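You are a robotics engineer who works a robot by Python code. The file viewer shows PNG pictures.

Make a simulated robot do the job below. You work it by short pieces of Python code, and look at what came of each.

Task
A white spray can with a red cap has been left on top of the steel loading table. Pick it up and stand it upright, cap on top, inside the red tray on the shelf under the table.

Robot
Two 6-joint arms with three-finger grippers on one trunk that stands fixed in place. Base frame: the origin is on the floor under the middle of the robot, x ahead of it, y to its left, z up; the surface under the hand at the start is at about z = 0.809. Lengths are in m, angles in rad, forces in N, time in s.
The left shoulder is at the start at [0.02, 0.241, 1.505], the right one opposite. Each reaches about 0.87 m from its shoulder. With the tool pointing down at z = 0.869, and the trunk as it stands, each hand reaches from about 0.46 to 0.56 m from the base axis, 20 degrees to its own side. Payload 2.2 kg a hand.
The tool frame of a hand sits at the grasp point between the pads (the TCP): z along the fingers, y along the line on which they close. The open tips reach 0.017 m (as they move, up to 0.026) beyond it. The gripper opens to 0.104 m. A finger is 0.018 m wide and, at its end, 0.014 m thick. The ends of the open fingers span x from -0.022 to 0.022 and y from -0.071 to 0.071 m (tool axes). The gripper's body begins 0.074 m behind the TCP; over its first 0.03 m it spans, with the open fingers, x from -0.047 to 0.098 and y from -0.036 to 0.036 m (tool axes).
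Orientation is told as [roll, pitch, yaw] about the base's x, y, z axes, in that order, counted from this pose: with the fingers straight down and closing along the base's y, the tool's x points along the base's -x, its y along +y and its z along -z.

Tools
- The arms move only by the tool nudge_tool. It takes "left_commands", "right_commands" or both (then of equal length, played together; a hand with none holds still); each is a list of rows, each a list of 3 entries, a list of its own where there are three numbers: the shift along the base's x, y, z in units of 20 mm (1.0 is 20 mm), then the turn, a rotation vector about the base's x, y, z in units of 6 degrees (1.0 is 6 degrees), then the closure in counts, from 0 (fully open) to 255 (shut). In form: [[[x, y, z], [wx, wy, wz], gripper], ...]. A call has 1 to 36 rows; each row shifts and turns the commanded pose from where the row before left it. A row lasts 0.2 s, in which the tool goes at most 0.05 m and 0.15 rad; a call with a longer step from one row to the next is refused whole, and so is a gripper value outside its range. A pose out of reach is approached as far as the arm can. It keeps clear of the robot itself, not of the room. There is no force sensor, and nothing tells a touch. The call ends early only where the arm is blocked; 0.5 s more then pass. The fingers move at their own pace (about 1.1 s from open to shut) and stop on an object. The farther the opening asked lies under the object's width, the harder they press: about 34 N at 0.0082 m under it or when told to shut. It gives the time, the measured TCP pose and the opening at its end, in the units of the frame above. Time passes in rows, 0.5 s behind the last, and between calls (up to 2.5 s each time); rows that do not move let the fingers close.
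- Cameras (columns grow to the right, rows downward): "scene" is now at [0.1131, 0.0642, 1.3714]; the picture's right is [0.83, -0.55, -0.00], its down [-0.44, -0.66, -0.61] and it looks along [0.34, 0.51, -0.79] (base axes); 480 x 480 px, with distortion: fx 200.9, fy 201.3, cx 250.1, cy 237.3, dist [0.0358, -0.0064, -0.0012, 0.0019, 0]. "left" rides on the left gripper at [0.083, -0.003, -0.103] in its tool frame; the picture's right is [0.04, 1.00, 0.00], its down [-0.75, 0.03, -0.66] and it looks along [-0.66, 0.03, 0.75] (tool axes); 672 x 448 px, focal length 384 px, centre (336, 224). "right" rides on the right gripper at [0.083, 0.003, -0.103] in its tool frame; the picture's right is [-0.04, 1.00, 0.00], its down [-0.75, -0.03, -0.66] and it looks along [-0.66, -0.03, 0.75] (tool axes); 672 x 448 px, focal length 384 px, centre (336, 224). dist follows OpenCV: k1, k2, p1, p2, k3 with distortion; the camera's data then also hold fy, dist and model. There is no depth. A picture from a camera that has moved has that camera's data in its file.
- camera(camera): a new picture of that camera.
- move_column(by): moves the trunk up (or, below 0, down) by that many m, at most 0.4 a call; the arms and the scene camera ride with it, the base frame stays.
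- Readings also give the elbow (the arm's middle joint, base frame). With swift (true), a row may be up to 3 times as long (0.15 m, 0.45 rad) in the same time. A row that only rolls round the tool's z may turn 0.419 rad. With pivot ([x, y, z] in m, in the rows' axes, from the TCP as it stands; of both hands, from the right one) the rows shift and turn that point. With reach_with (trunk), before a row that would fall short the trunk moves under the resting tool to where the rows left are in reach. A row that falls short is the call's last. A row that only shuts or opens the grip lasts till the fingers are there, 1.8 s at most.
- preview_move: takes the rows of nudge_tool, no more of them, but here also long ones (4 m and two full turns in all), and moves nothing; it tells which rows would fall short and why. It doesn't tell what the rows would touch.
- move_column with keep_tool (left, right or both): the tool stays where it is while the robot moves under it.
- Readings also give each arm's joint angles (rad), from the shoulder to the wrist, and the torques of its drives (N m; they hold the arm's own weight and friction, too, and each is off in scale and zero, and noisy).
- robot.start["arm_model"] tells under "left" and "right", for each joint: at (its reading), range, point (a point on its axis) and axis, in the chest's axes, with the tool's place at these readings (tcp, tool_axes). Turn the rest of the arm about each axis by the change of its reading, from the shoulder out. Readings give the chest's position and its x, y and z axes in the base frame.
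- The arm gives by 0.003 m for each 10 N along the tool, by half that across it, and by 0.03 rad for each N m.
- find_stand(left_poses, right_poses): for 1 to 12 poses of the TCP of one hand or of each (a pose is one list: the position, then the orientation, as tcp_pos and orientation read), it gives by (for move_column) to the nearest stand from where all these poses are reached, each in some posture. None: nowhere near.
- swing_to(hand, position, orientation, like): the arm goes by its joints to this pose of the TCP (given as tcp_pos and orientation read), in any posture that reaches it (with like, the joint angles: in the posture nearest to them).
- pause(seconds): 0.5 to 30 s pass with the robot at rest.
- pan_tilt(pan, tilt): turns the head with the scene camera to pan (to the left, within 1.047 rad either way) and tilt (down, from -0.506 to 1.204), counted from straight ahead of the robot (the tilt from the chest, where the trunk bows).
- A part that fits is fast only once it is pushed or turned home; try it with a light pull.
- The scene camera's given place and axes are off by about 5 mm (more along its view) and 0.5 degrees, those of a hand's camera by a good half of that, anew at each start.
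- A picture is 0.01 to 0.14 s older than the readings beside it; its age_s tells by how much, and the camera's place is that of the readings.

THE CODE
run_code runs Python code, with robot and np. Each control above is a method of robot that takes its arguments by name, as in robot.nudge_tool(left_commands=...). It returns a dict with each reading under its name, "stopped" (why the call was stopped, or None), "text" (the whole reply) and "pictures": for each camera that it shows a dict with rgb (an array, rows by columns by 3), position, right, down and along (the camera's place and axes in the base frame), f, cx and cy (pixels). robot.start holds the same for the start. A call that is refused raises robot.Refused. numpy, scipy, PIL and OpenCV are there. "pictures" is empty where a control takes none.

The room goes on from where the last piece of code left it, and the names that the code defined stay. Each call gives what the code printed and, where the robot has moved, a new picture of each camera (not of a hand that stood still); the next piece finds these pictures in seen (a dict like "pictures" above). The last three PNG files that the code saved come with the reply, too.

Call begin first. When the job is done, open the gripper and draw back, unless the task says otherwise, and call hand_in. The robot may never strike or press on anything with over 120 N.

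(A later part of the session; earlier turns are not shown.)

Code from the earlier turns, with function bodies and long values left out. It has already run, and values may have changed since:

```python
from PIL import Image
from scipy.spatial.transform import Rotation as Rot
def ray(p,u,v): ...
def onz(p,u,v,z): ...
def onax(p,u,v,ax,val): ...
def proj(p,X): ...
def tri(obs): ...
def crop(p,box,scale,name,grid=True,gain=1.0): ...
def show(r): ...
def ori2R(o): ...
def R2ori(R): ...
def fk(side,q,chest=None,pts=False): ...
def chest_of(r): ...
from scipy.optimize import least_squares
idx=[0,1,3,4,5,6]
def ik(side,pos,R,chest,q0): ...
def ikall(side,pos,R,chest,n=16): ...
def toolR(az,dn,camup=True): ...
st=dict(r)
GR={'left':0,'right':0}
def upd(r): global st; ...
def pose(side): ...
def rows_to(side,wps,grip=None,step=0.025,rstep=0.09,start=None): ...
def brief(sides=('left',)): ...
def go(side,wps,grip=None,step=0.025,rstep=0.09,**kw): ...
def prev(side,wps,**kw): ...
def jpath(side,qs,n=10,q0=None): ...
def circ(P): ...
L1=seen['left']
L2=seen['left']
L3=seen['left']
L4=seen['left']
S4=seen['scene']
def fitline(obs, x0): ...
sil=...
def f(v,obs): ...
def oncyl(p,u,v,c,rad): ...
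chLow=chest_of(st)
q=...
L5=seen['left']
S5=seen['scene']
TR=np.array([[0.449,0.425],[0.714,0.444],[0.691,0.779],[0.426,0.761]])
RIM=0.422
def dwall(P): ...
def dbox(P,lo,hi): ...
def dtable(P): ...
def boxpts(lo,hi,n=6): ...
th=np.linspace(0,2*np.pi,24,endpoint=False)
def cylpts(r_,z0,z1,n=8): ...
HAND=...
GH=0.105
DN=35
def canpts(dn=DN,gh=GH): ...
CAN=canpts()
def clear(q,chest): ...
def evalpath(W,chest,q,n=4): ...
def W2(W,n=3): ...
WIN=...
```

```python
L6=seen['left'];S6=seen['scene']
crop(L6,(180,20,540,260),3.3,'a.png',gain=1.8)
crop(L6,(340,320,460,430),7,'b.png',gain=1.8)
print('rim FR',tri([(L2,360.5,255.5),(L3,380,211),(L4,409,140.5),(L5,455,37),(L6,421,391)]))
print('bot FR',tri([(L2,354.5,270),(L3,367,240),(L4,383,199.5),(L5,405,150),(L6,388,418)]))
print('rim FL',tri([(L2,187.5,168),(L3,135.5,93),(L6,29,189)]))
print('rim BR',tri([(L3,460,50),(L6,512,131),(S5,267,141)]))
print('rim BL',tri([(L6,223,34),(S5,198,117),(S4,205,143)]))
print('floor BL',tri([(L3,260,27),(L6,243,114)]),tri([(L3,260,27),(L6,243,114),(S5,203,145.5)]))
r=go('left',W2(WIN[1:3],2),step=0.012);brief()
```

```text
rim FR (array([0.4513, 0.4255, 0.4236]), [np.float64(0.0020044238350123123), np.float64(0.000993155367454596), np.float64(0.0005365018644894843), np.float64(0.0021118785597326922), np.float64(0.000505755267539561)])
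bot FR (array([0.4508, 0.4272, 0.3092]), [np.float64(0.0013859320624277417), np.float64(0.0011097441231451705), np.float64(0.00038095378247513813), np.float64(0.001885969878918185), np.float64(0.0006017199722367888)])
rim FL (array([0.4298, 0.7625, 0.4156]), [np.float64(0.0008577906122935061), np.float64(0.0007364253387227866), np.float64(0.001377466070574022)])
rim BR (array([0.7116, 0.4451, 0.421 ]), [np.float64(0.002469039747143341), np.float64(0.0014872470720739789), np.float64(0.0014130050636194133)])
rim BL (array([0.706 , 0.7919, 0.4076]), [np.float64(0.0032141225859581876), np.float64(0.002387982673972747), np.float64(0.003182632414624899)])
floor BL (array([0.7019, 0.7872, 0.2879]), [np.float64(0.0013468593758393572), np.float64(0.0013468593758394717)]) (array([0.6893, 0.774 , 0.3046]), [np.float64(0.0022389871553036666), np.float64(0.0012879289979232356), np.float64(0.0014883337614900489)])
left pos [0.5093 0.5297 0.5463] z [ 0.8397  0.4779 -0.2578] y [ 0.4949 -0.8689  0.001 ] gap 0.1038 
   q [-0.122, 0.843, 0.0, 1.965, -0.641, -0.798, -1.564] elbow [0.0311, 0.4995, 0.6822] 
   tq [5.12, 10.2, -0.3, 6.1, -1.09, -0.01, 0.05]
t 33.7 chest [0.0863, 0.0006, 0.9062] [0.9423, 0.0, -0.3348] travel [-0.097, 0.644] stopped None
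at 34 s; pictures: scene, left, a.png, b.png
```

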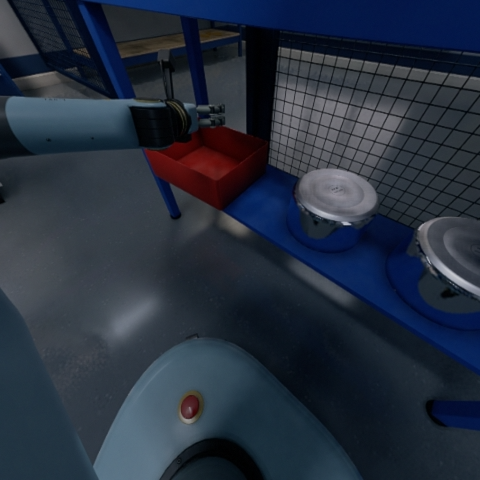

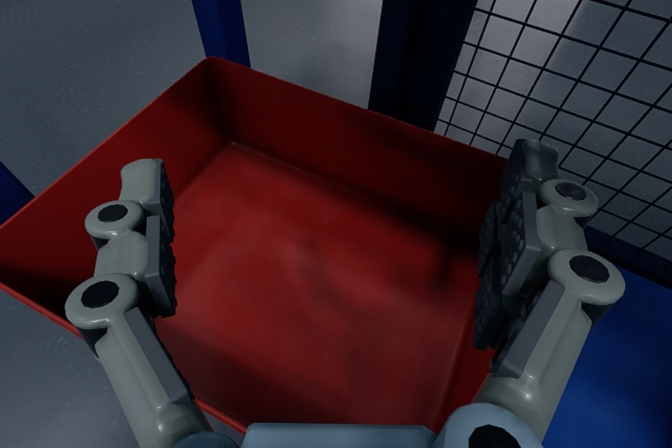

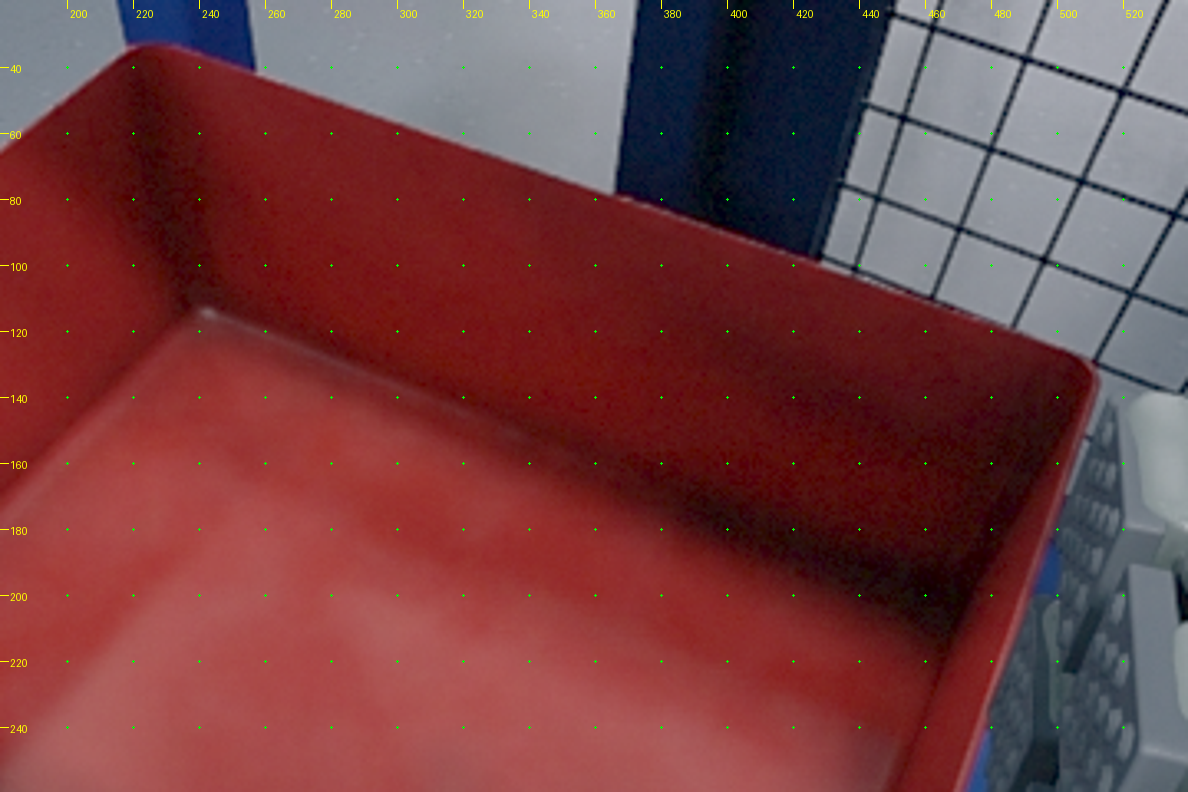

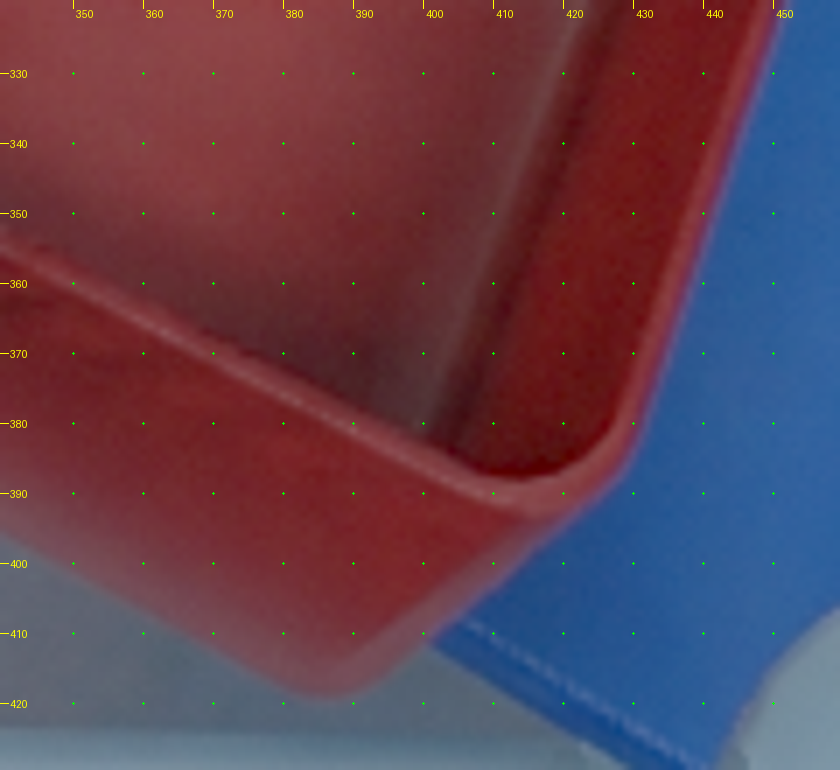

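```python
L7=seen['left']
r=go('left',W2([WIN[2],WIN[1],WIN[0],[0.33,0.42,0.50,30,35]],2),step=0.02);brief()
assert not r['stopped'] and pose('left')[0][0]<0.34
r=upd(robot.move_column(by=0.3));brief()
r=upd(robot.move_column(by=0.17));brief(('left','right'))
```

```text
left pos [0.3294 0.42   0.4992] z [ 0.7071  0.4193 -0.5694] y [ 0.5059 -0.8626 -0.0068] gap 0.1038 
   q [-0.62, 0.738, 0.0, 2.381, -0.604, -1.007, -1.644] elbow [-0.0835, 0.4726, 0.7269] 
   tq [-2.1, 4.99, -0.28, 7.67, -1.03, -0.04, 0.03]
t 37.6 chest [0.0861, 0.0006, 0.9062] [0.9423, 0.0, -0.3347] travel [-0.097, 0.644] stopped None
left pos [0.3291 0.4203 0.7996] z [ 0.7097  0.4148 -0.5694] y [ 0.5025 -0.8646 -0.0034] gap 0.1038 
   q [-0.618, 0.606, 0.0, 2.283, -0.412, -1.009, -1.944] elbow [-0.1188, 0.4354, 0.9648] 
   tq [0.87, 6.08, -0.35, 8.05, -0.91, 0.51, -0.04]
t 41.6 chest [0.015, -0.0001, 1.2053] [0.9984, 0.0, -0.0573] travel [-0.397, 0.344] stopped None
left pos [0.3306 0.4203 0.9687] z [ 0.7089  0.4151 -0.5702] y [ 0.5035 -0.864  -0.0029] gap 0.1038 
   q [-0.618, 0.586, 0.0, 2.264, -0.384, -1.014, -1.99] elbow [-0.1214, 0.4314, 1.1239] 
   tq [1.02, 6.49, -0.28, 8.36, -0.92, 0.44, 0.06]
right pos [ 0.1643 -0.4195  0.8035] z [ 0.049  -0.3508 -0.9352] y [-0.2624  0.8989 -0.3509] gap 0.1043 
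   q [-0.651, 0.452, 0.0, 2.007, -0.007, -1.347, 0.007] elbow [-0.1421, -0.3909, 1.1141] 
   tq [-0.48, 8.34, 0.33, 5.69, -0.16, -0.25, 0.15]
t 44.3 chest [0.002, 0.0, 1.3726] [1.0, 0.0, -0.008] travel [-0.567, 0.174] stopped None
at 44 s; pictures: scene, right, left
```

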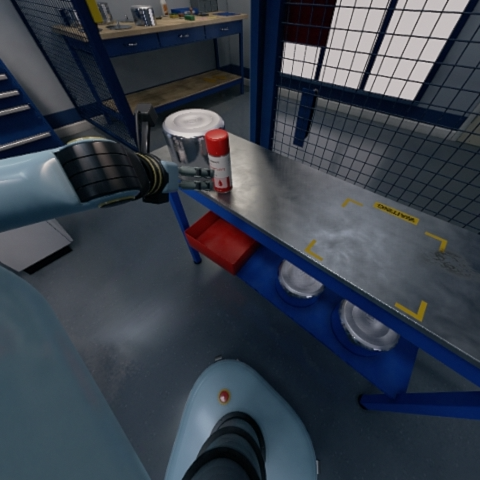

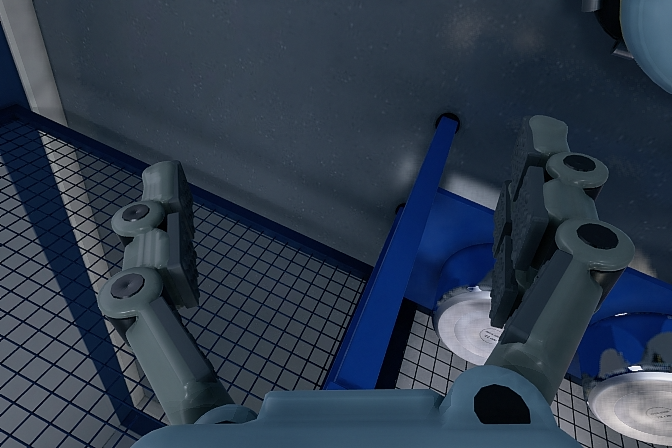

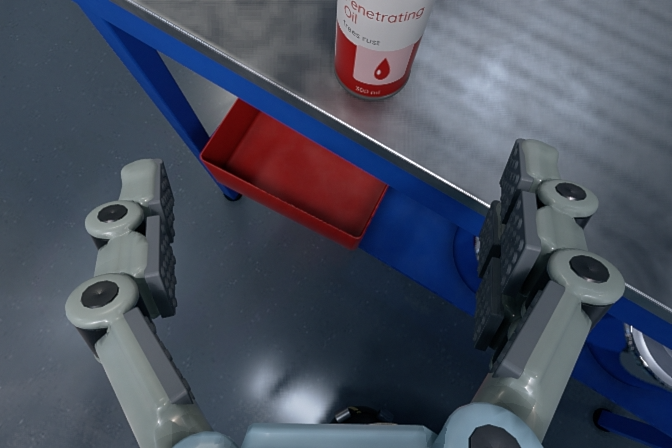

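```python
L8=seen['left']
C=np.array([0.501,0.481]);AZ=22
dirh=np.array([np.cos(np.radians(AZ)),np.sin(np.radians(AZ)),0])
Rg=toolR(AZ,35)
G=np.r_[C,0.912]-0.004*dirh
pre=G-0.08*dirh+[0,0,0.03]
prev('left',[(pre,Rg),(G,Rg)])
r=go('left',[(pre,Rg)],step=0.015);brief()
```

```text
6 every row is in reach
left pos [0.4228 0.4485 0.9422] z [ 0.7562  0.3105 -0.576 ] y [ 0.3798 -0.9251 -0.    ] gap 0.1038 
   q [-0.356, 0.613, 0.0, 1.97, -0.136, -0.815, -2.229] elbow [-0.0518, 0.4375, 1.1001] 
   tq [6.0, 7.95, -0.35, 7.74, -0.61, 0.84, -0.02]
t 46.1 chest [0.0021, -0.0001, 1.3727] [1.0, 0.0, -0.0081] travel [-0.567, 0.174] stopped None
at 46 s; pictures: scene, left
```

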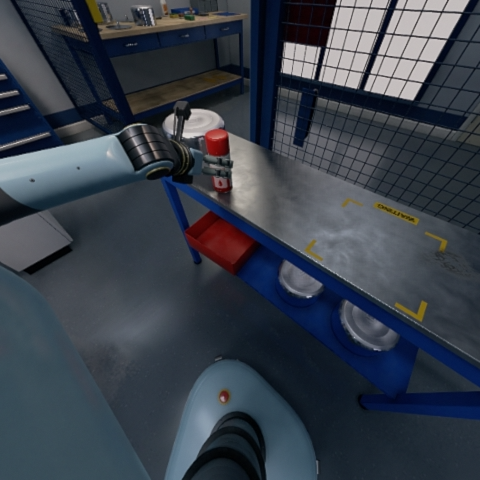

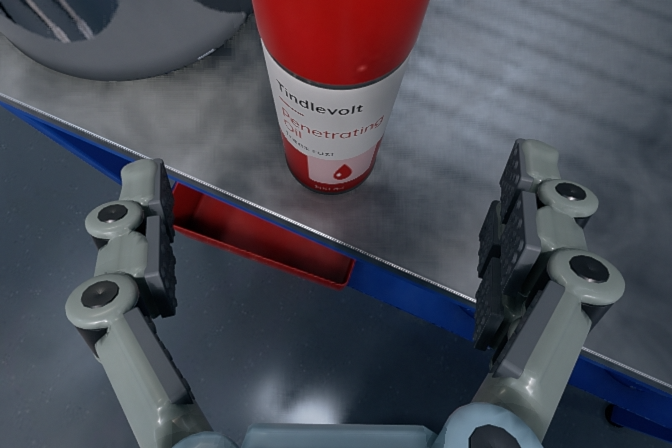

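```python
L9=seen['left']
def overlay(p,c,rad,zs,box,scale,name,gain=1.2):
    from PIL import ImageDraw
    crop(p,box,scale,name,gain=gain);im=Image.open(name);d=ImageDraw.Draw(im)
    t=np.linspace(0,2*np.pi,60)
    for z in zs:
        uv=proj(p,np.c_[c[0]+rad*np.cos(t),c[1]+rad*np.sin(t),np.full(60,z)])
        for u,v in uv:
            X=(u+.5-box[0])*scale;Y=(v+.5-box[1])*scale;d.ellipse([X-1.5,Y-1.5,X+1.5,Y+1.5],fill='cyan')
    im.save(name)
overlay(L9,C,0.0325,[0.807,0.934],(220,0,460,220),4.5,'a.png')
sil2=[(L9,252,2),(L9,263,50),(L9,286,150),(L9,429,2),(L9,409,58),(L9,380,150),(L8,337,10),(L8,335,60),(L8,429,5),(L8,414,62)]
o=least_squares(f,[0.5,0.48,0.03],args=(sil2,));print('can',o.x,np.round(o.fun,4))
o=least_squares(f,[0.5,0.48,0.03],args=(sil2+sil[:6],));print('can',o.x,np.round(o.fun,4))
```

```text
can [0.4895 0.4778 0.0303] [-0.0003 -0.0004 -0.001   0.0004 -0.      0.0009  0.0008  0.0007 -0.0021
  0.0008]
can [0.4901 0.4785 0.0305] [-0.0007 -0.0008 -0.0014  0.0008  0.0003  0.0013  0.0003  0.0002 -0.0018
  0.0011  0.0004  0.0009  0.001   0.0005 -0.0006 -0.0014]
at 46 s; pictures: a.png
```

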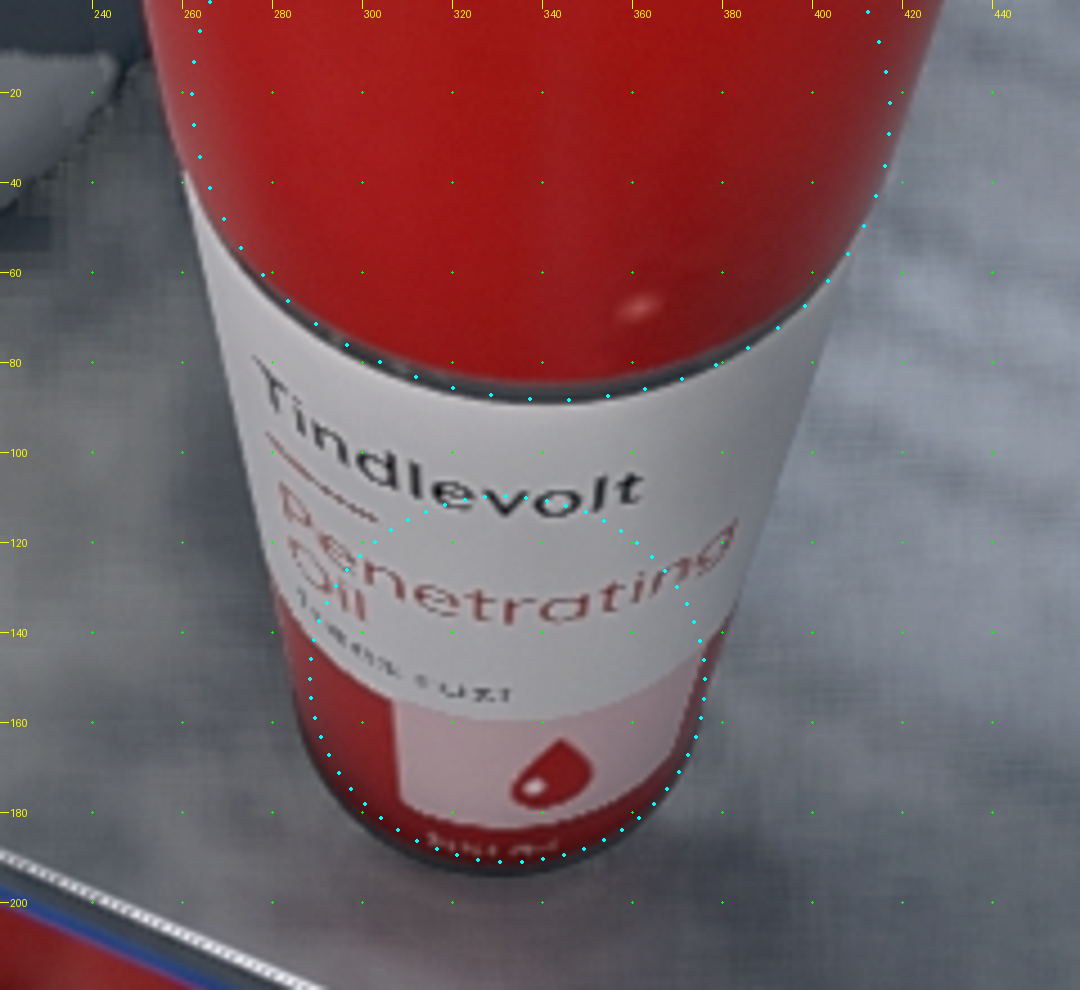

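```python
C=np.array([0.499,0.480]);G=np.r_[C,0.912]-0.004*dirh
r=go('left',[(G-0.05*dirh+[0,0,0.008],Rg),(G-0.02*dirh,Rg)],step=0.008);brief()
```

```text
left pos [0.4754 0.4722 0.913 ] z [ 0.7596  0.302  -0.576 ] y [ 0.3698 -0.9291  0.0006] gap 0.1038 
   q [-0.169, 0.538, 0.0, 1.717, -0.059, -0.702, -2.396] elbow [-0.0001, 0.4164, 1.0757] 
   tq [8.31, 8.42, -0.05, 8.08, -0.51, 0.97, 0.05]
t 48.2 chest [0.0022, 0.0, 1.3727] [1.0, 0.0, -0.0082] travel [-0.567, 0.174] stopped None
at 48 s; pictures: scene, left
```

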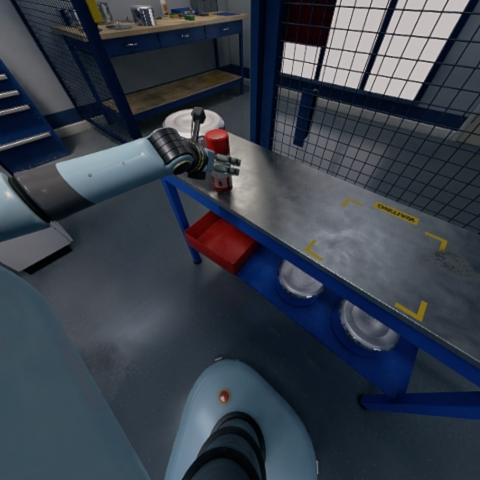

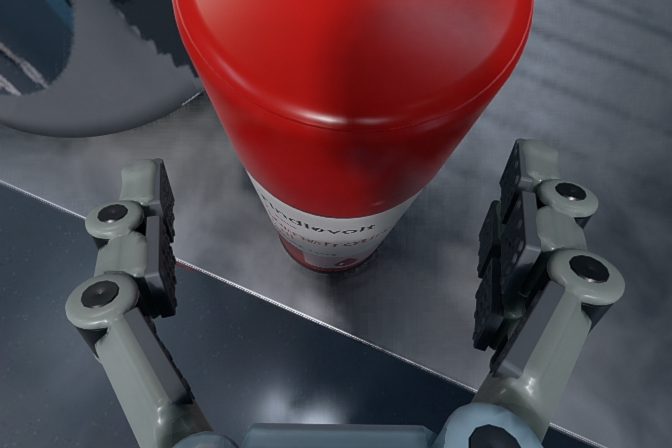

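```python
L10=seen['left']
overlay(L10,C,0.0325,[0.807,0.934,0.979],(150,0,560,300),3,'a.png')
crop(seen['scene'],(170,90,270,210),9,'b.png',gain=1.4)
Rg_=Rg
for z in (0.979,0.984):
    X=np.r_[C,z]-0.0325*dirh;print(Rg.T@(X-G))
```

```text
[ 0.0385 -0.     -0.0618]
[ 0.0426 -0.     -0.0646]
at 48 s; pictures: a.png, b.png
```

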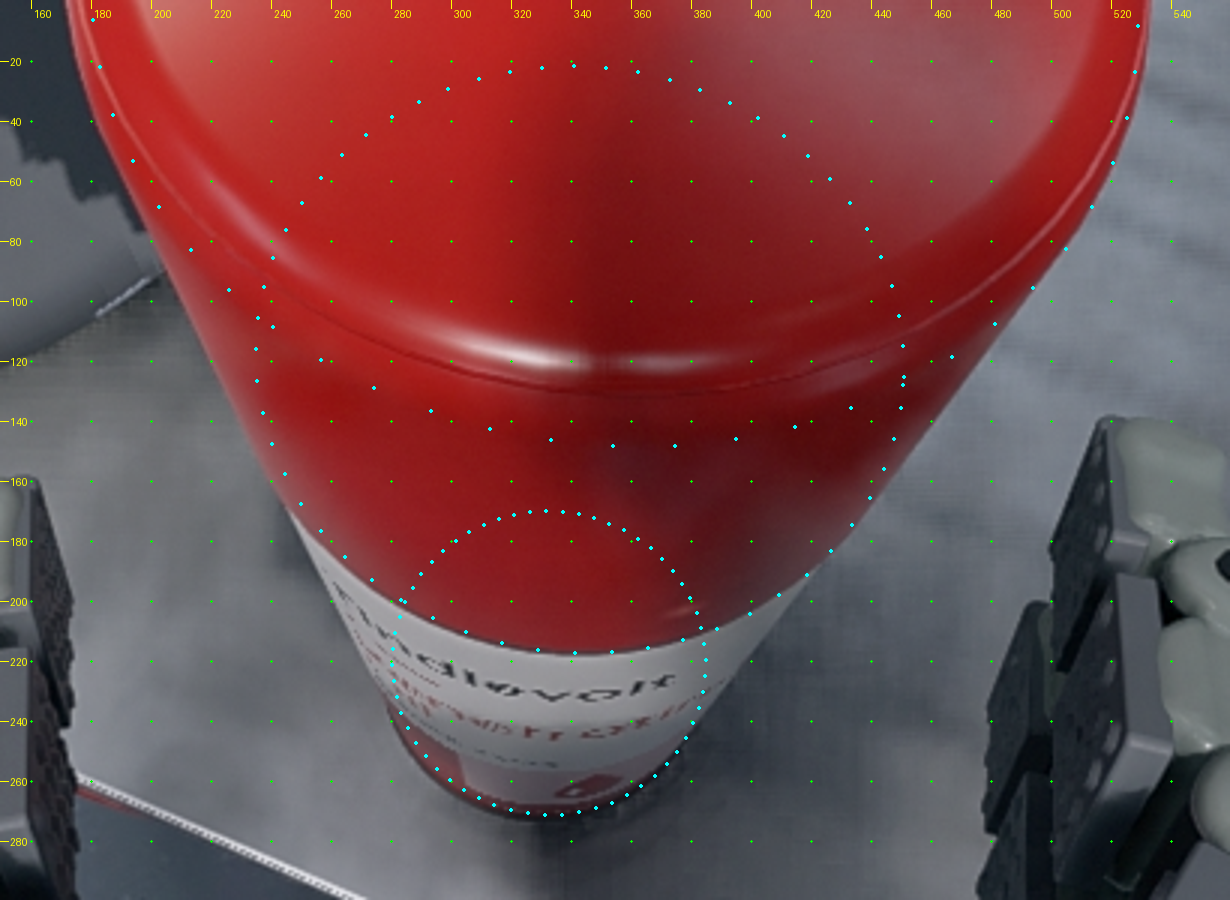

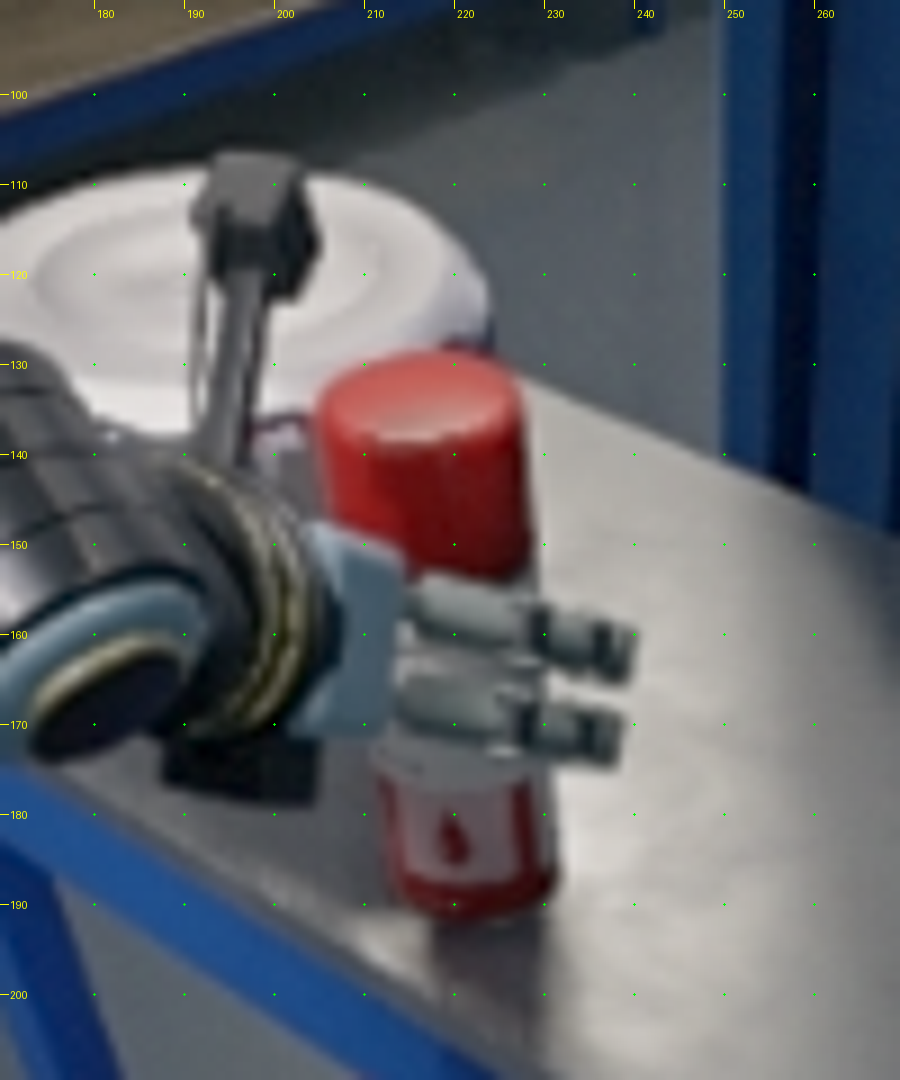

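```python
G=np.r_[C,0.912]-0.002*dirh
r=go('left',[(G,Rg)],step=0.005)
Z=[0,0,0]
r=upd(robot.nudge_tool(left_commands=[[Z,Z,55]]));GR['left']=55;brief()
```

```text
left pos [0.4986 0.4793 0.9121] z [ 0.7623  0.3045 -0.5711] y [ 0.3702 -0.9289 -0.0011] gap 0.0815 
   q [-0.098, 0.517, 0.0, 1.642, -0.04, -0.682, -2.45] elbow [0.019, 0.4116, 1.0707] 
   tq [9.6, 9.14, -0.39, 8.53, -0.44, 1.02, -0.02]
t 50.5 chest [0.002, -0.0001, 1.3727] [1.0, 0.0, -0.0081] travel [-0.567, 0.174] stopped None
at 51 s; pictures: scene, left
```

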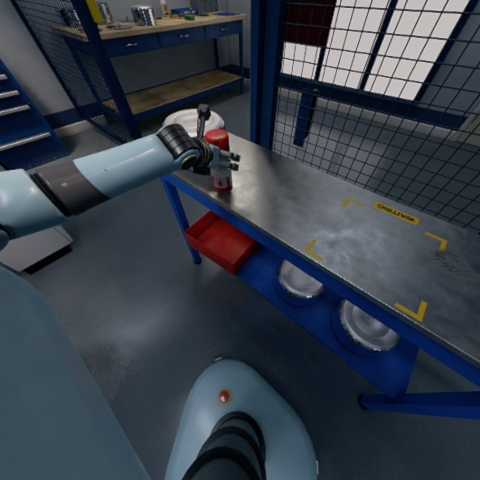

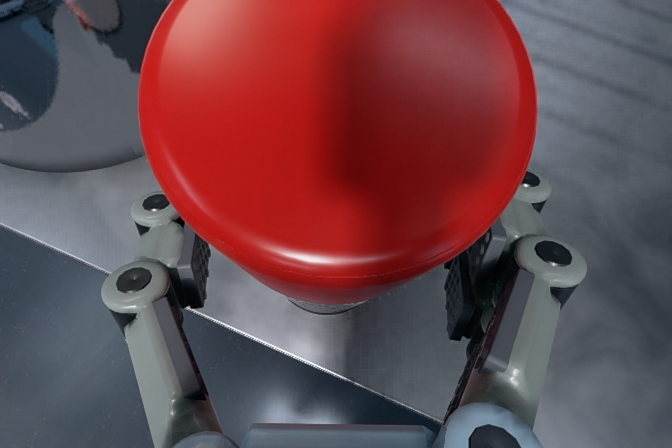

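```python
L11=seen['left']
r=upd(robot.nudge_tool(left_commands=[[Z,Z,g] for g in (70,82,92,102,112,125,140)]));GR['left']=140;brief()
gp,gR=pose('left')
```

```text
left pos [0.4981 0.4791 0.9116] z [ 0.7628  0.3034 -0.5711] y [ 0.3714 -0.9285  0.0029] gap 0.0676 
   q [-0.099, 0.518, 0.0, 1.642, -0.035, -0.681, -2.449] elbow [0.0204, 0.4102, 1.0727] 
   tq [9.44, 8.99, -0.3, 7.85, -0.63, 0.82, -0.07]
t 53.1 chest [0.002, -0.0001, 1.3727] [1.0, 0.0, -0.008] travel [-0.567, 0.174] stopped None
at 53 s; pictures: scene, left
```

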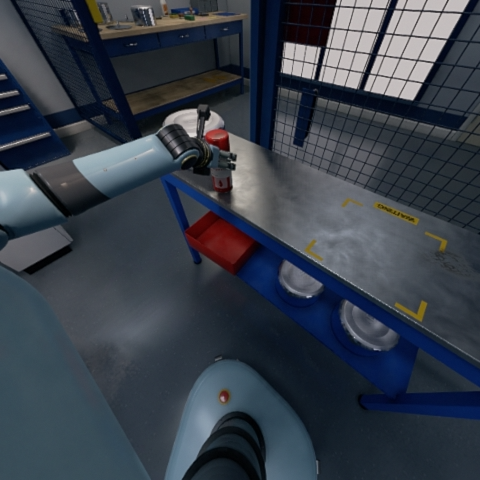

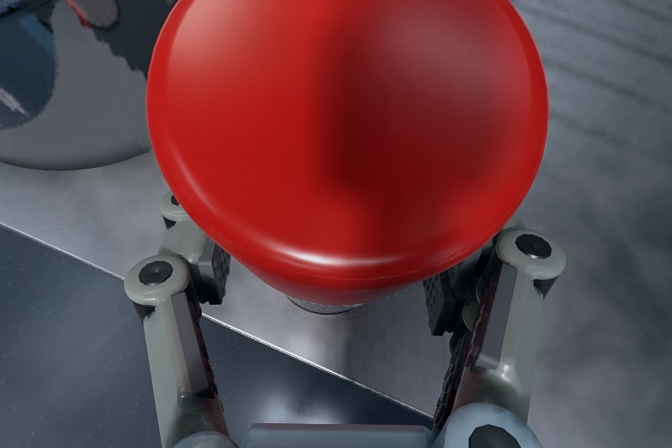

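```python
L12=seen['left'];tq0=st['left_joint torques']
r=go('left',[(gp+[0,0,0.04],Rg)],step=0.008);brief()
```

```text
left pos [0.4984 0.4792 0.9513] z [ 0.7595  0.3086 -0.5727] y [ 0.3775 -0.926   0.0017] gap 0.0676 
   q [-0.106, 0.583, 0.0, 1.761, 0.01, -0.801, -2.423] elbow [0.0189, 0.4297, 1.0852] 
   tq [11.7, 9.78, -0.5, 8.77, -0.81, 1.37, -0.08]
t 54.6 chest [0.0022, 0.0001, 1.3727] [1.0, 0.0, -0.0082] travel [-0.567, 0.174] stopped None
at 55 s; pictures: scene, left
```

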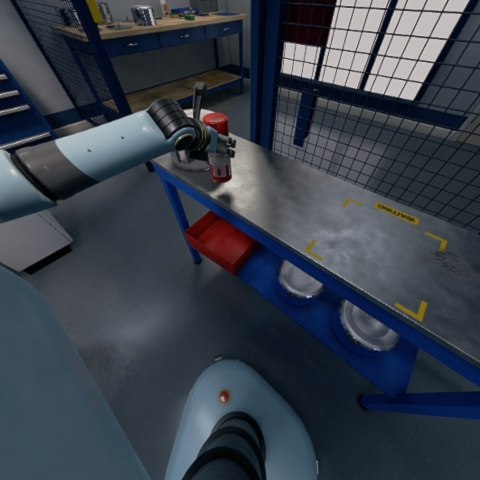

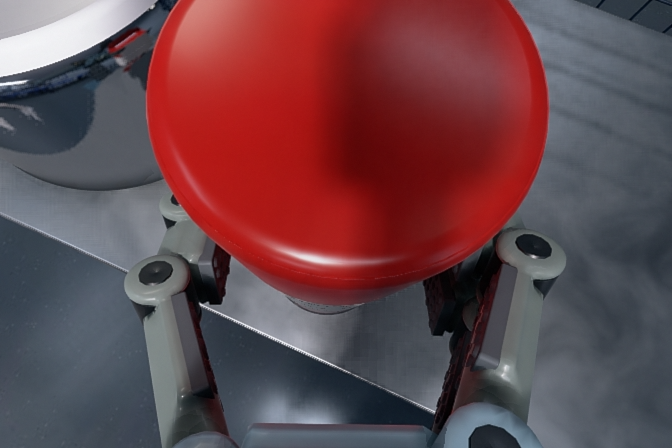

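```python
r=go('left',[([0.33,0.41,0.955],toolR(30,35))],step=0.015);brief()
assert not r['stopped'] and pose('left')[0][0]<0.34
r=upd(robot.move_column(by=-0.25));brief()
```

```text
left pos [0.3284 0.4091 0.9563] z [ 0.7072  0.4089 -0.5768] y [ 0.4995 -0.8663 -0.0017] gap 0.0676 
   q [-0.611, 0.501, 0.0, 2.239, -0.41, -0.976, -2.049] elbow [-0.1257, 0.4045, 1.1104] 
   tq [2.77, 5.87, -0.35, 9.37, -1.44, 0.93, -0.01]
t 57.7 chest [0.0021, 0.0003, 1.3727] [1.0, 0.0, -0.0081] travel [-0.567, 0.174] stopped None
left pos [0.3285 0.4115 0.7065] z [ 0.7086  0.4076 -0.576 ] y [ 0.4979 -0.8672 -0.0012] gap 0.0676 
   q [-0.602, 0.538, 0.0, 2.274, -0.461, -0.96, -1.965] elbow [-0.1204, 0.4177, 0.8797] 
   tq [1.59, 5.06, -0.41, 9.04, -1.42, 0.75, -0.04]
t 61.3 chest [0.0277, 0.0008, 1.1257] [0.9944, 0.0, -0.1053] travel [-0.317, 0.424] stopped None
at 61 s; pictures: scene, right, left
```

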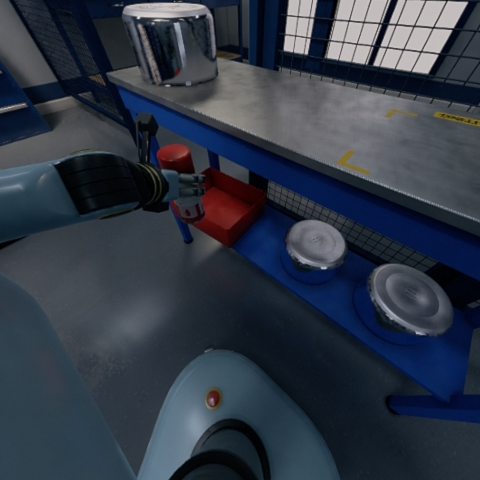

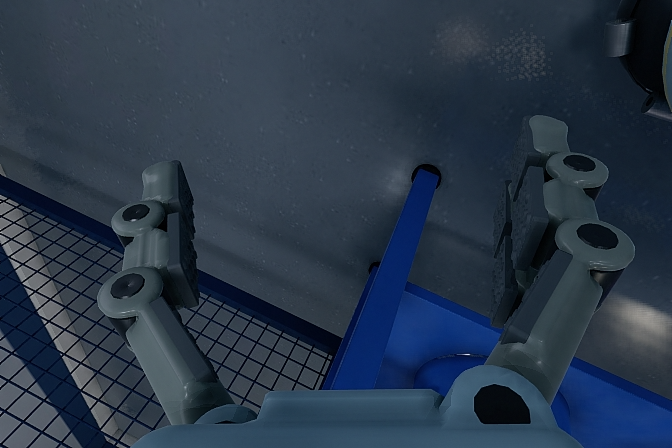

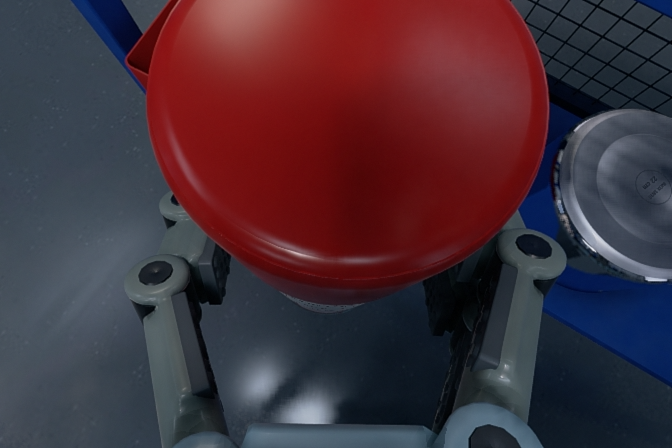

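```python
r=upd(robot.move_column(by=-0.22));brief(('left','right'))
assert not r['stopped']
r=go('left',W2([WIN[0]]),step=0.015,rstep=0.05);brief()
CAN=canpts(35,0.104)
evalpath(WIN,chest_of(st),st['left_joint angles'],n=3)
```

```text
left pos [0.3287 0.4098 0.4858] z [ 0.7102  0.4095 -0.5727] y [ 0.4988 -0.8667 -0.0011] gap 0.0676 
   q [-0.592, 0.616, 0.0, 2.351, -0.618, -0.935, -1.74] elbow [-0.1031, 0.4394, 0.7081] 
   tq [-1.43, 5.14, -0.27, 8.84, -1.43, 0.29, 0.0]
right pos [ 0.1647 -0.4191  0.3355] z [ 0.044  -0.3425 -0.9385] y [-0.2647  0.9018 -0.3415] gap 0.1043 
   q [-0.578, 0.517, 0.0, 2.093, -0.038, -1.211, 0.148] elbow [-0.1129, -0.4097, 0.6945] 
   tq [-2.5, 5.66, -0.22, 4.89, -0.26, -0.14, 0.0]
t 64.5 chest [0.0868, 0.0003, 0.9061] [0.9425, -0.0001, -0.3341] travel [-0.097, 0.644] stopped None
left pos [0.3309 0.4202 0.5609] z [ 0.8006  0.4632 -0.38  ] y [ 0.5009 -0.8655  0.0004] gap 0.0676 
   q [-0.709, 0.791, 0.0, 2.47, -0.892, -1.079, -1.464] elbow [-0.0893, 0.4863, 0.7518] 
   tq [-1.4, 4.99, -0.09, 8.38, -1.92, -0.19, -0.01]
t 66.0 chest [0.0869, 0.0004, 0.906] [0.9425, 0.0, -0.3342] travel [-0.097, 0.644] stopped None
[ 0.37   0.443  0.561 30.    19.667] [-0.59  0.87  2.39 -0.83 -1.08 -1.43] 0.0 [0.048 0.116 0.11  0.1   0.206 0.276]
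[ 0.41   0.467  0.561 30.    17.333] [-0.47  0.91  2.29 -0.77 -1.05 -1.43] 0.0 [0.036 0.111 0.077 0.081 0.174 0.239]
[ 0.45   0.49   0.562 30.    15.   ] [-0.34  0.9   2.18 -0.73 -0.97 -1.46] 0.0 [0.034 0.112 0.048 0.076 0.144 0.204]
[ 0.47   0.503  0.557 30.    15.   ] [-0.26  0.89  2.11 -0.7  -0.92 -1.49] 0.0 [0.04  0.105 0.041 0.081 0.129 0.185]
[ 0.49   0.517  0.552 30.    15.   ] [-0.19  0.86  2.04 -0.66 -0.86 -1.53] 0.0 [0.054 0.096 0.04  0.086 0.116 0.168]
[ 0.51   0.53   0.547 30.    15.   ] [-0.11  0.84  1.96 -0.63 -0.8  -1.58] 0.0 [0.072 0.09  0.038 0.091 0.105 0.152]
[ 0.528  0.542  0.531 29.333 18.333] [-0.04  0.82  1.88 -0.51 -0.73 -1.69] 0.0 [0.081 0.079 0.044 0.107 0.095 0.139]
[ 0.547  0.553  0.516 28.667 21.667] [ 0.04  0.79  1.79 -0.38 -0.67 -1.83] 0.0 [0.092 0.069 0.054 0.124 0.086 0.126]
[ 0.565  0.565  0.5   28.    25.   ] [ 0.13  0.77  1.69 -0.23 -0.63 -1.99] 0.0 [0.085 0.063 0.065 0.141 0.081 0.114]
[ 0.578  0.573  0.488 27.    28.333] [ 0.2   0.75  1.61 -0.08 -0.6  -2.15] 0.0 [0.077 0.063 0.072 0.154 0.076 0.11 ]
[ 0.592  0.582  0.477 26.    31.667] [ 0.27  0.74  1.52  0.07 -0.6  -2.33] 0.0 [0.068 0.066 0.08  0.167 0.073 0.106]
[ 0.605  0.59   0.465 25.    35.   ] [ 0.35  0.72  1.43  0.21 -0.6  -2.51] 0.0 [0.06  0.056 0.088 0.181 0.073 0.105]
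[ 0.605  0.59   0.448 25.    35.   ] [ 0.36  0.69  1.37  0.2  -0.56 -2.53] 0.0 [0.06  0.047 0.105 0.194 0.089 0.088]
[ 0.605  0.59   0.432 25.    35.   ] [ 0.38  0.65  1.32  0.18 -0.52 -2.55] 0.0 [0.06  0.039 0.121 0.194 0.104 0.071]
[ 0.605  0.59   0.415 25.    35.   ] [ 0.39  0.63  1.26  0.17 -0.47 -2.57] 0.0 [0.06  0.034 0.138 0.194 0.12  0.055]
at 66 s; pictures: scene, right, left
```

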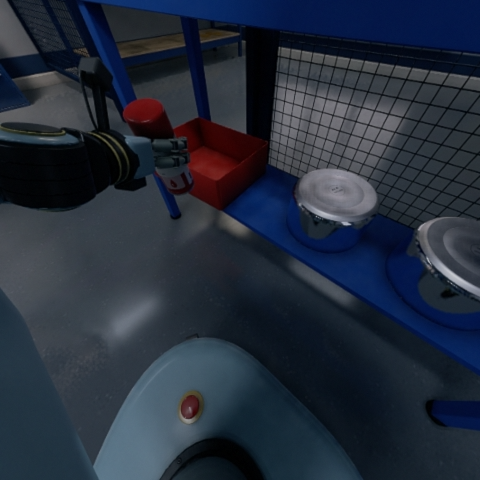

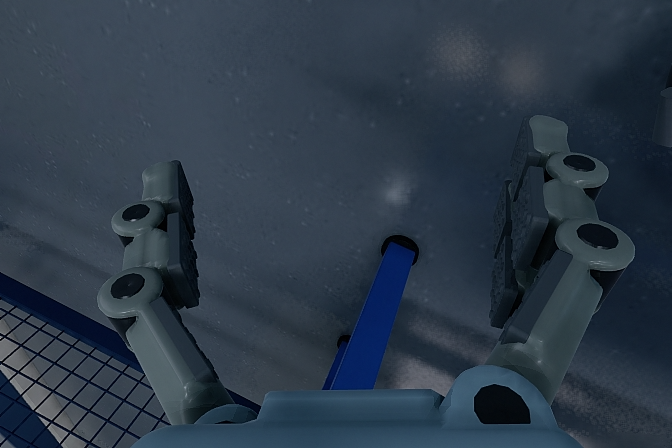

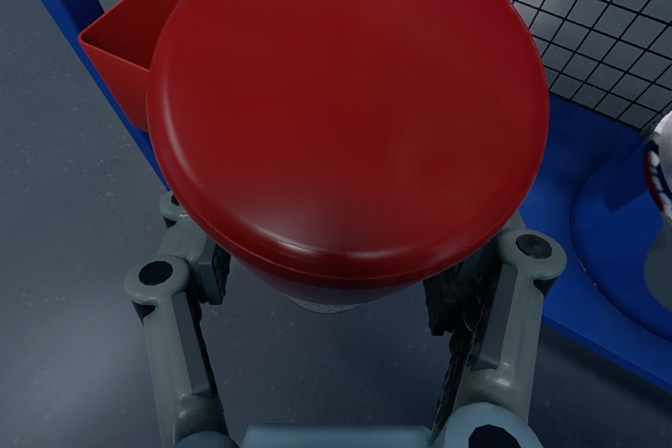

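```python
r=go('left',W2(WIN[0:3],2),step=0.012,rstep=0.04);brief()
```

```text
left pos [0.5091 0.5303 0.5458] z [ 0.8345  0.4865 -0.2588] y [ 0.5033 -0.8641 -0.0016] gap 0.0676 
   q [-0.117, 0.838, 0.0, 1.965, -0.637, -0.803, -1.574] elbow [0.0298, 0.4939, 0.6801] 
   tq [6.5, 11.76, -0.4, 7.52, -1.58, 0.02, 0.0]
t 70.6 chest [0.0869, 0.0004, 0.9061] [0.9425, -0.0001, -0.3342] travel [-0.097, 0.644] stopped None
at 71 s; pictures: scene, left
```

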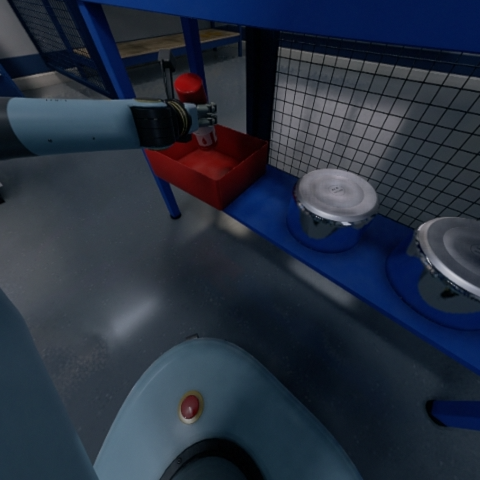

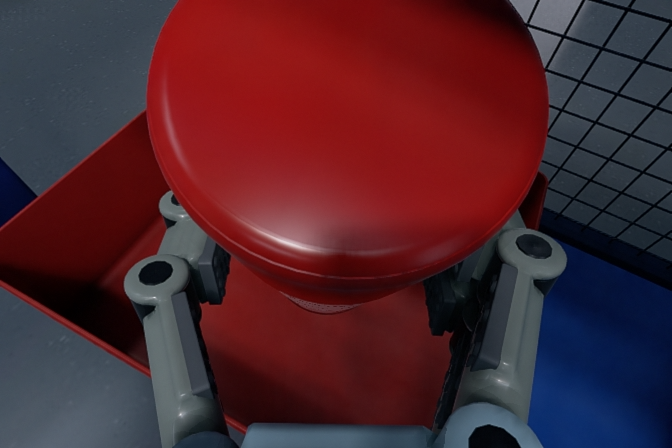

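```python
Rp=Rot.from_euler('z',3,degrees=True).as_matrix()@toolR(22,34.8)
r=go('left',W2([WIN[2],WIN[3],[0.60,0.587,0.465,25,34.8]],2)+[([0.60,0.587,0.435],Rp)],step=0.01,rstep=0.04);brief()
crop(seen['scene'],(130,70,290,220),7,'a.png',gain=1.8)
```

```text
left pos [0.5993 0.5868 0.4357] z [ 0.7471  0.3483 -0.5661] y [ 0.4215 -0.9068 -0.0017] gap 0.0676 
   q [0.346, 0.665, 0.0, 1.361, 0.152, -0.524, -2.503] elbow [0.1366, 0.449, 0.6292] 
   tq [13.22, 14.52, -0.38, 8.51, -0.42, 1.46, -0.06]
t 75.7 chest [0.0871, 0.0004, 0.906] [0.9424, -0.0001, -0.3344] travel [-0.097, 0.644] stopped None
at 76 s; pictures: scene, left, a.png
```

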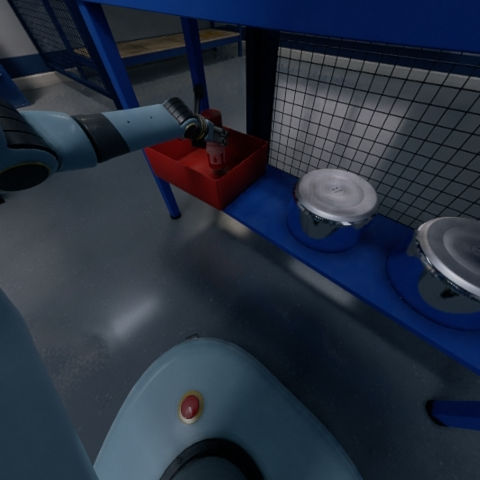

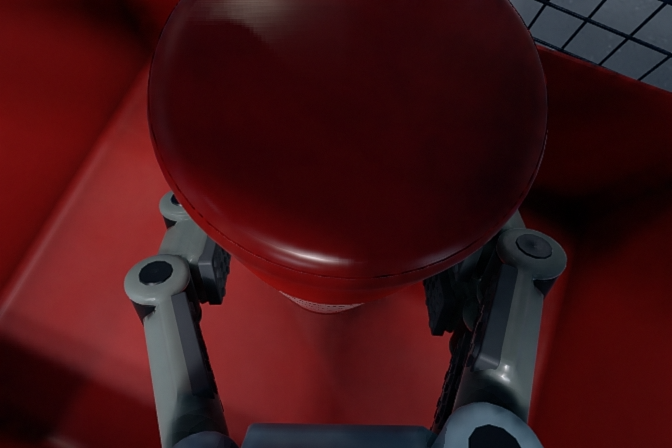

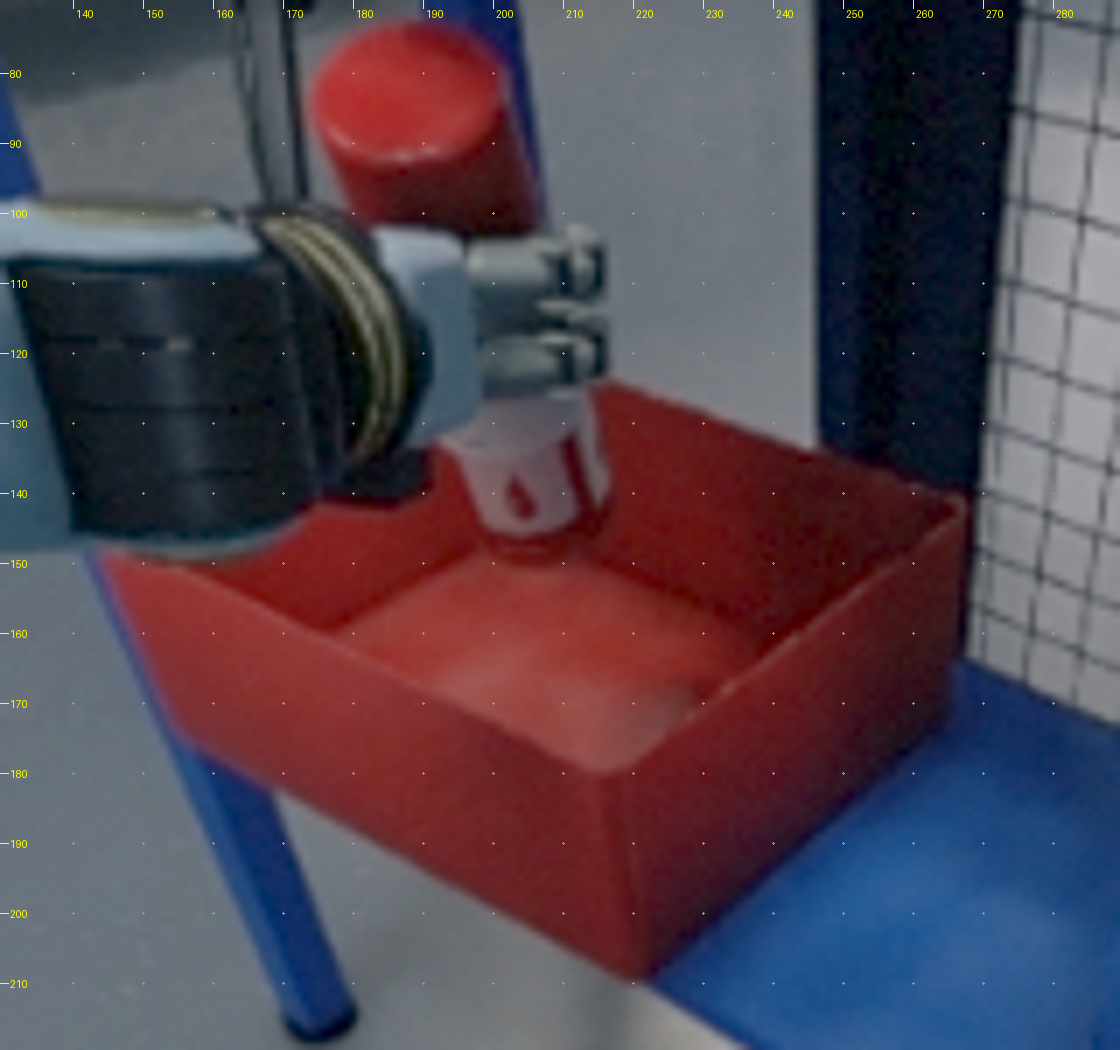

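```python
def tq(): return np.array(st['left_joint torques'])[idx]
log=[]
base=None
for i in range(12):
    r=upd(robot.nudge_tool(left_commands=[[[0,0,-0.125],Z,140]]))
    p,R=pose('left');t=tq();log.append((p,t))
    print(i,p,np.round(R[:,2],3),t,st['left_finger_gap'],r['stopped'])
    if base is None: base=t
    if r['stopped'] or base[4]-t[4]>0.7 or (base[0]-t[0]>2.5 and base[1]-t[1]>2.0): print('contact');break
```

```text
0 [0.5987 0.5858 0.4333] [ 0.747  0.348 -0.566] [12.5  13.58  8.67 -0.54  1.62  0.01] 0.0676 None
1 [0.5999 0.5868 0.4315] [ 0.747  0.348 -0.566] [13.11 13.79  8.28 -0.52  1.52  0.02] 0.0676 None
2 [0.6003 0.587  0.429 ] [ 0.747  0.348 -0.566] [12.55 13.88  8.63 -0.5   1.44  0.01] 0.0676 None
3 [0.5996 0.5867 0.4251] [ 0.747  0.348 -0.566] [12.89 13.85  8.54 -0.44  1.55  0.01] 0.0676 None
4 [0.6    0.5871 0.4241] [ 0.748  0.35  -0.564] [13.22 13.78  8.35 -0.49  1.5   0.04] 0.0676 None
5 [0.6002 0.5867 0.421 ] [ 0.748  0.35  -0.564] [12.94 13.53  8.6  -0.41  1.44 -0.02] 0.0676 None
6 [0.5994 0.5872 0.4187] [ 0.747  0.35  -0.565] [13.26 14.04  8.2  -0.32  1.56 -0.06] 0.0676 None
7 [0.6014 0.5869 0.4158] [ 0.747  0.35  -0.565] [13.19 13.45  8.51 -0.49  1.49  0.02] 0.0676 None
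8 [0.5998 0.5861 0.4132] [ 0.746  0.35  -0.566] [13.38 13.62  8.37 -0.46  1.52  0.01] 0.0676 None
9 [0.6004 0.5865 0.4123] [ 0.747  0.348 -0.566] [12.86 13.59  8.71 -0.43  1.57  0.01] 0.0676 None
10 [0.6    0.5867 0.4078] [ 0.746  0.352 -0.565] [13.43 14.02  8.25 -0.33  1.6   0.  ] 0.0676 None
11 [0.5997 0.5862 0.4072] [ 0.748  0.349 -0.564] [11.9  12.98  8.   -0.2   1.22 -0.01] 0.0676 None
at 82 s; pictures: scene, left
```

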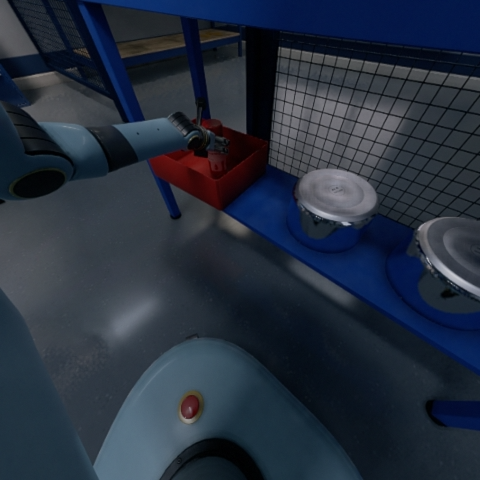

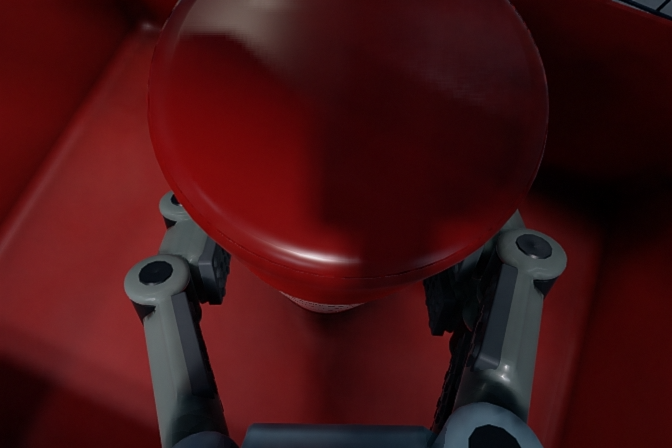

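```python
r=upd(robot.nudge_tool(left_commands=[[[0,0,-0.075],Z,140]]));brief()
Sx=robot.camera(camera='scene')['pictures']['scene']
crop(Sx,(130,70,290,220),7,'a.png',gain=1.8)
print(clear(np.array(st['left_joint angles']),chest_of(st)))
```

```text
left pos [0.6    0.5863 0.4071] z [ 0.7459  0.3496 -0.5669] y [ 0.4233 -0.906  -0.0017] gap 0.0676 
   q [0.377, 0.614, 0.0, 1.255, 0.134, -0.447, -2.543] elbow [0.1449, 0.4393, 0.6215] 
   tq [11.06, 10.83, -0.12, 6.91, -0.09, 1.07, -0.08]
t 82.8 chest [0.0867, 0.0002, 0.9062] [0.9426, 0.0001, -0.3339] travel [-0.097, 0.644] stopped None
{'can_wall': np.float64(0.06487405547972012), 'hand_wall': np.float64(0.026111232774969552), 'hand_tab': np.float64(0.14605172641944997), 'can_tab': np.float64(0.19402134219152242), 'arm_tab': np.float64(0.12916123856156592), 'arm_wall': np.float64(0.045631741539362)}
at 83 s; pictures: scene, a.png
```

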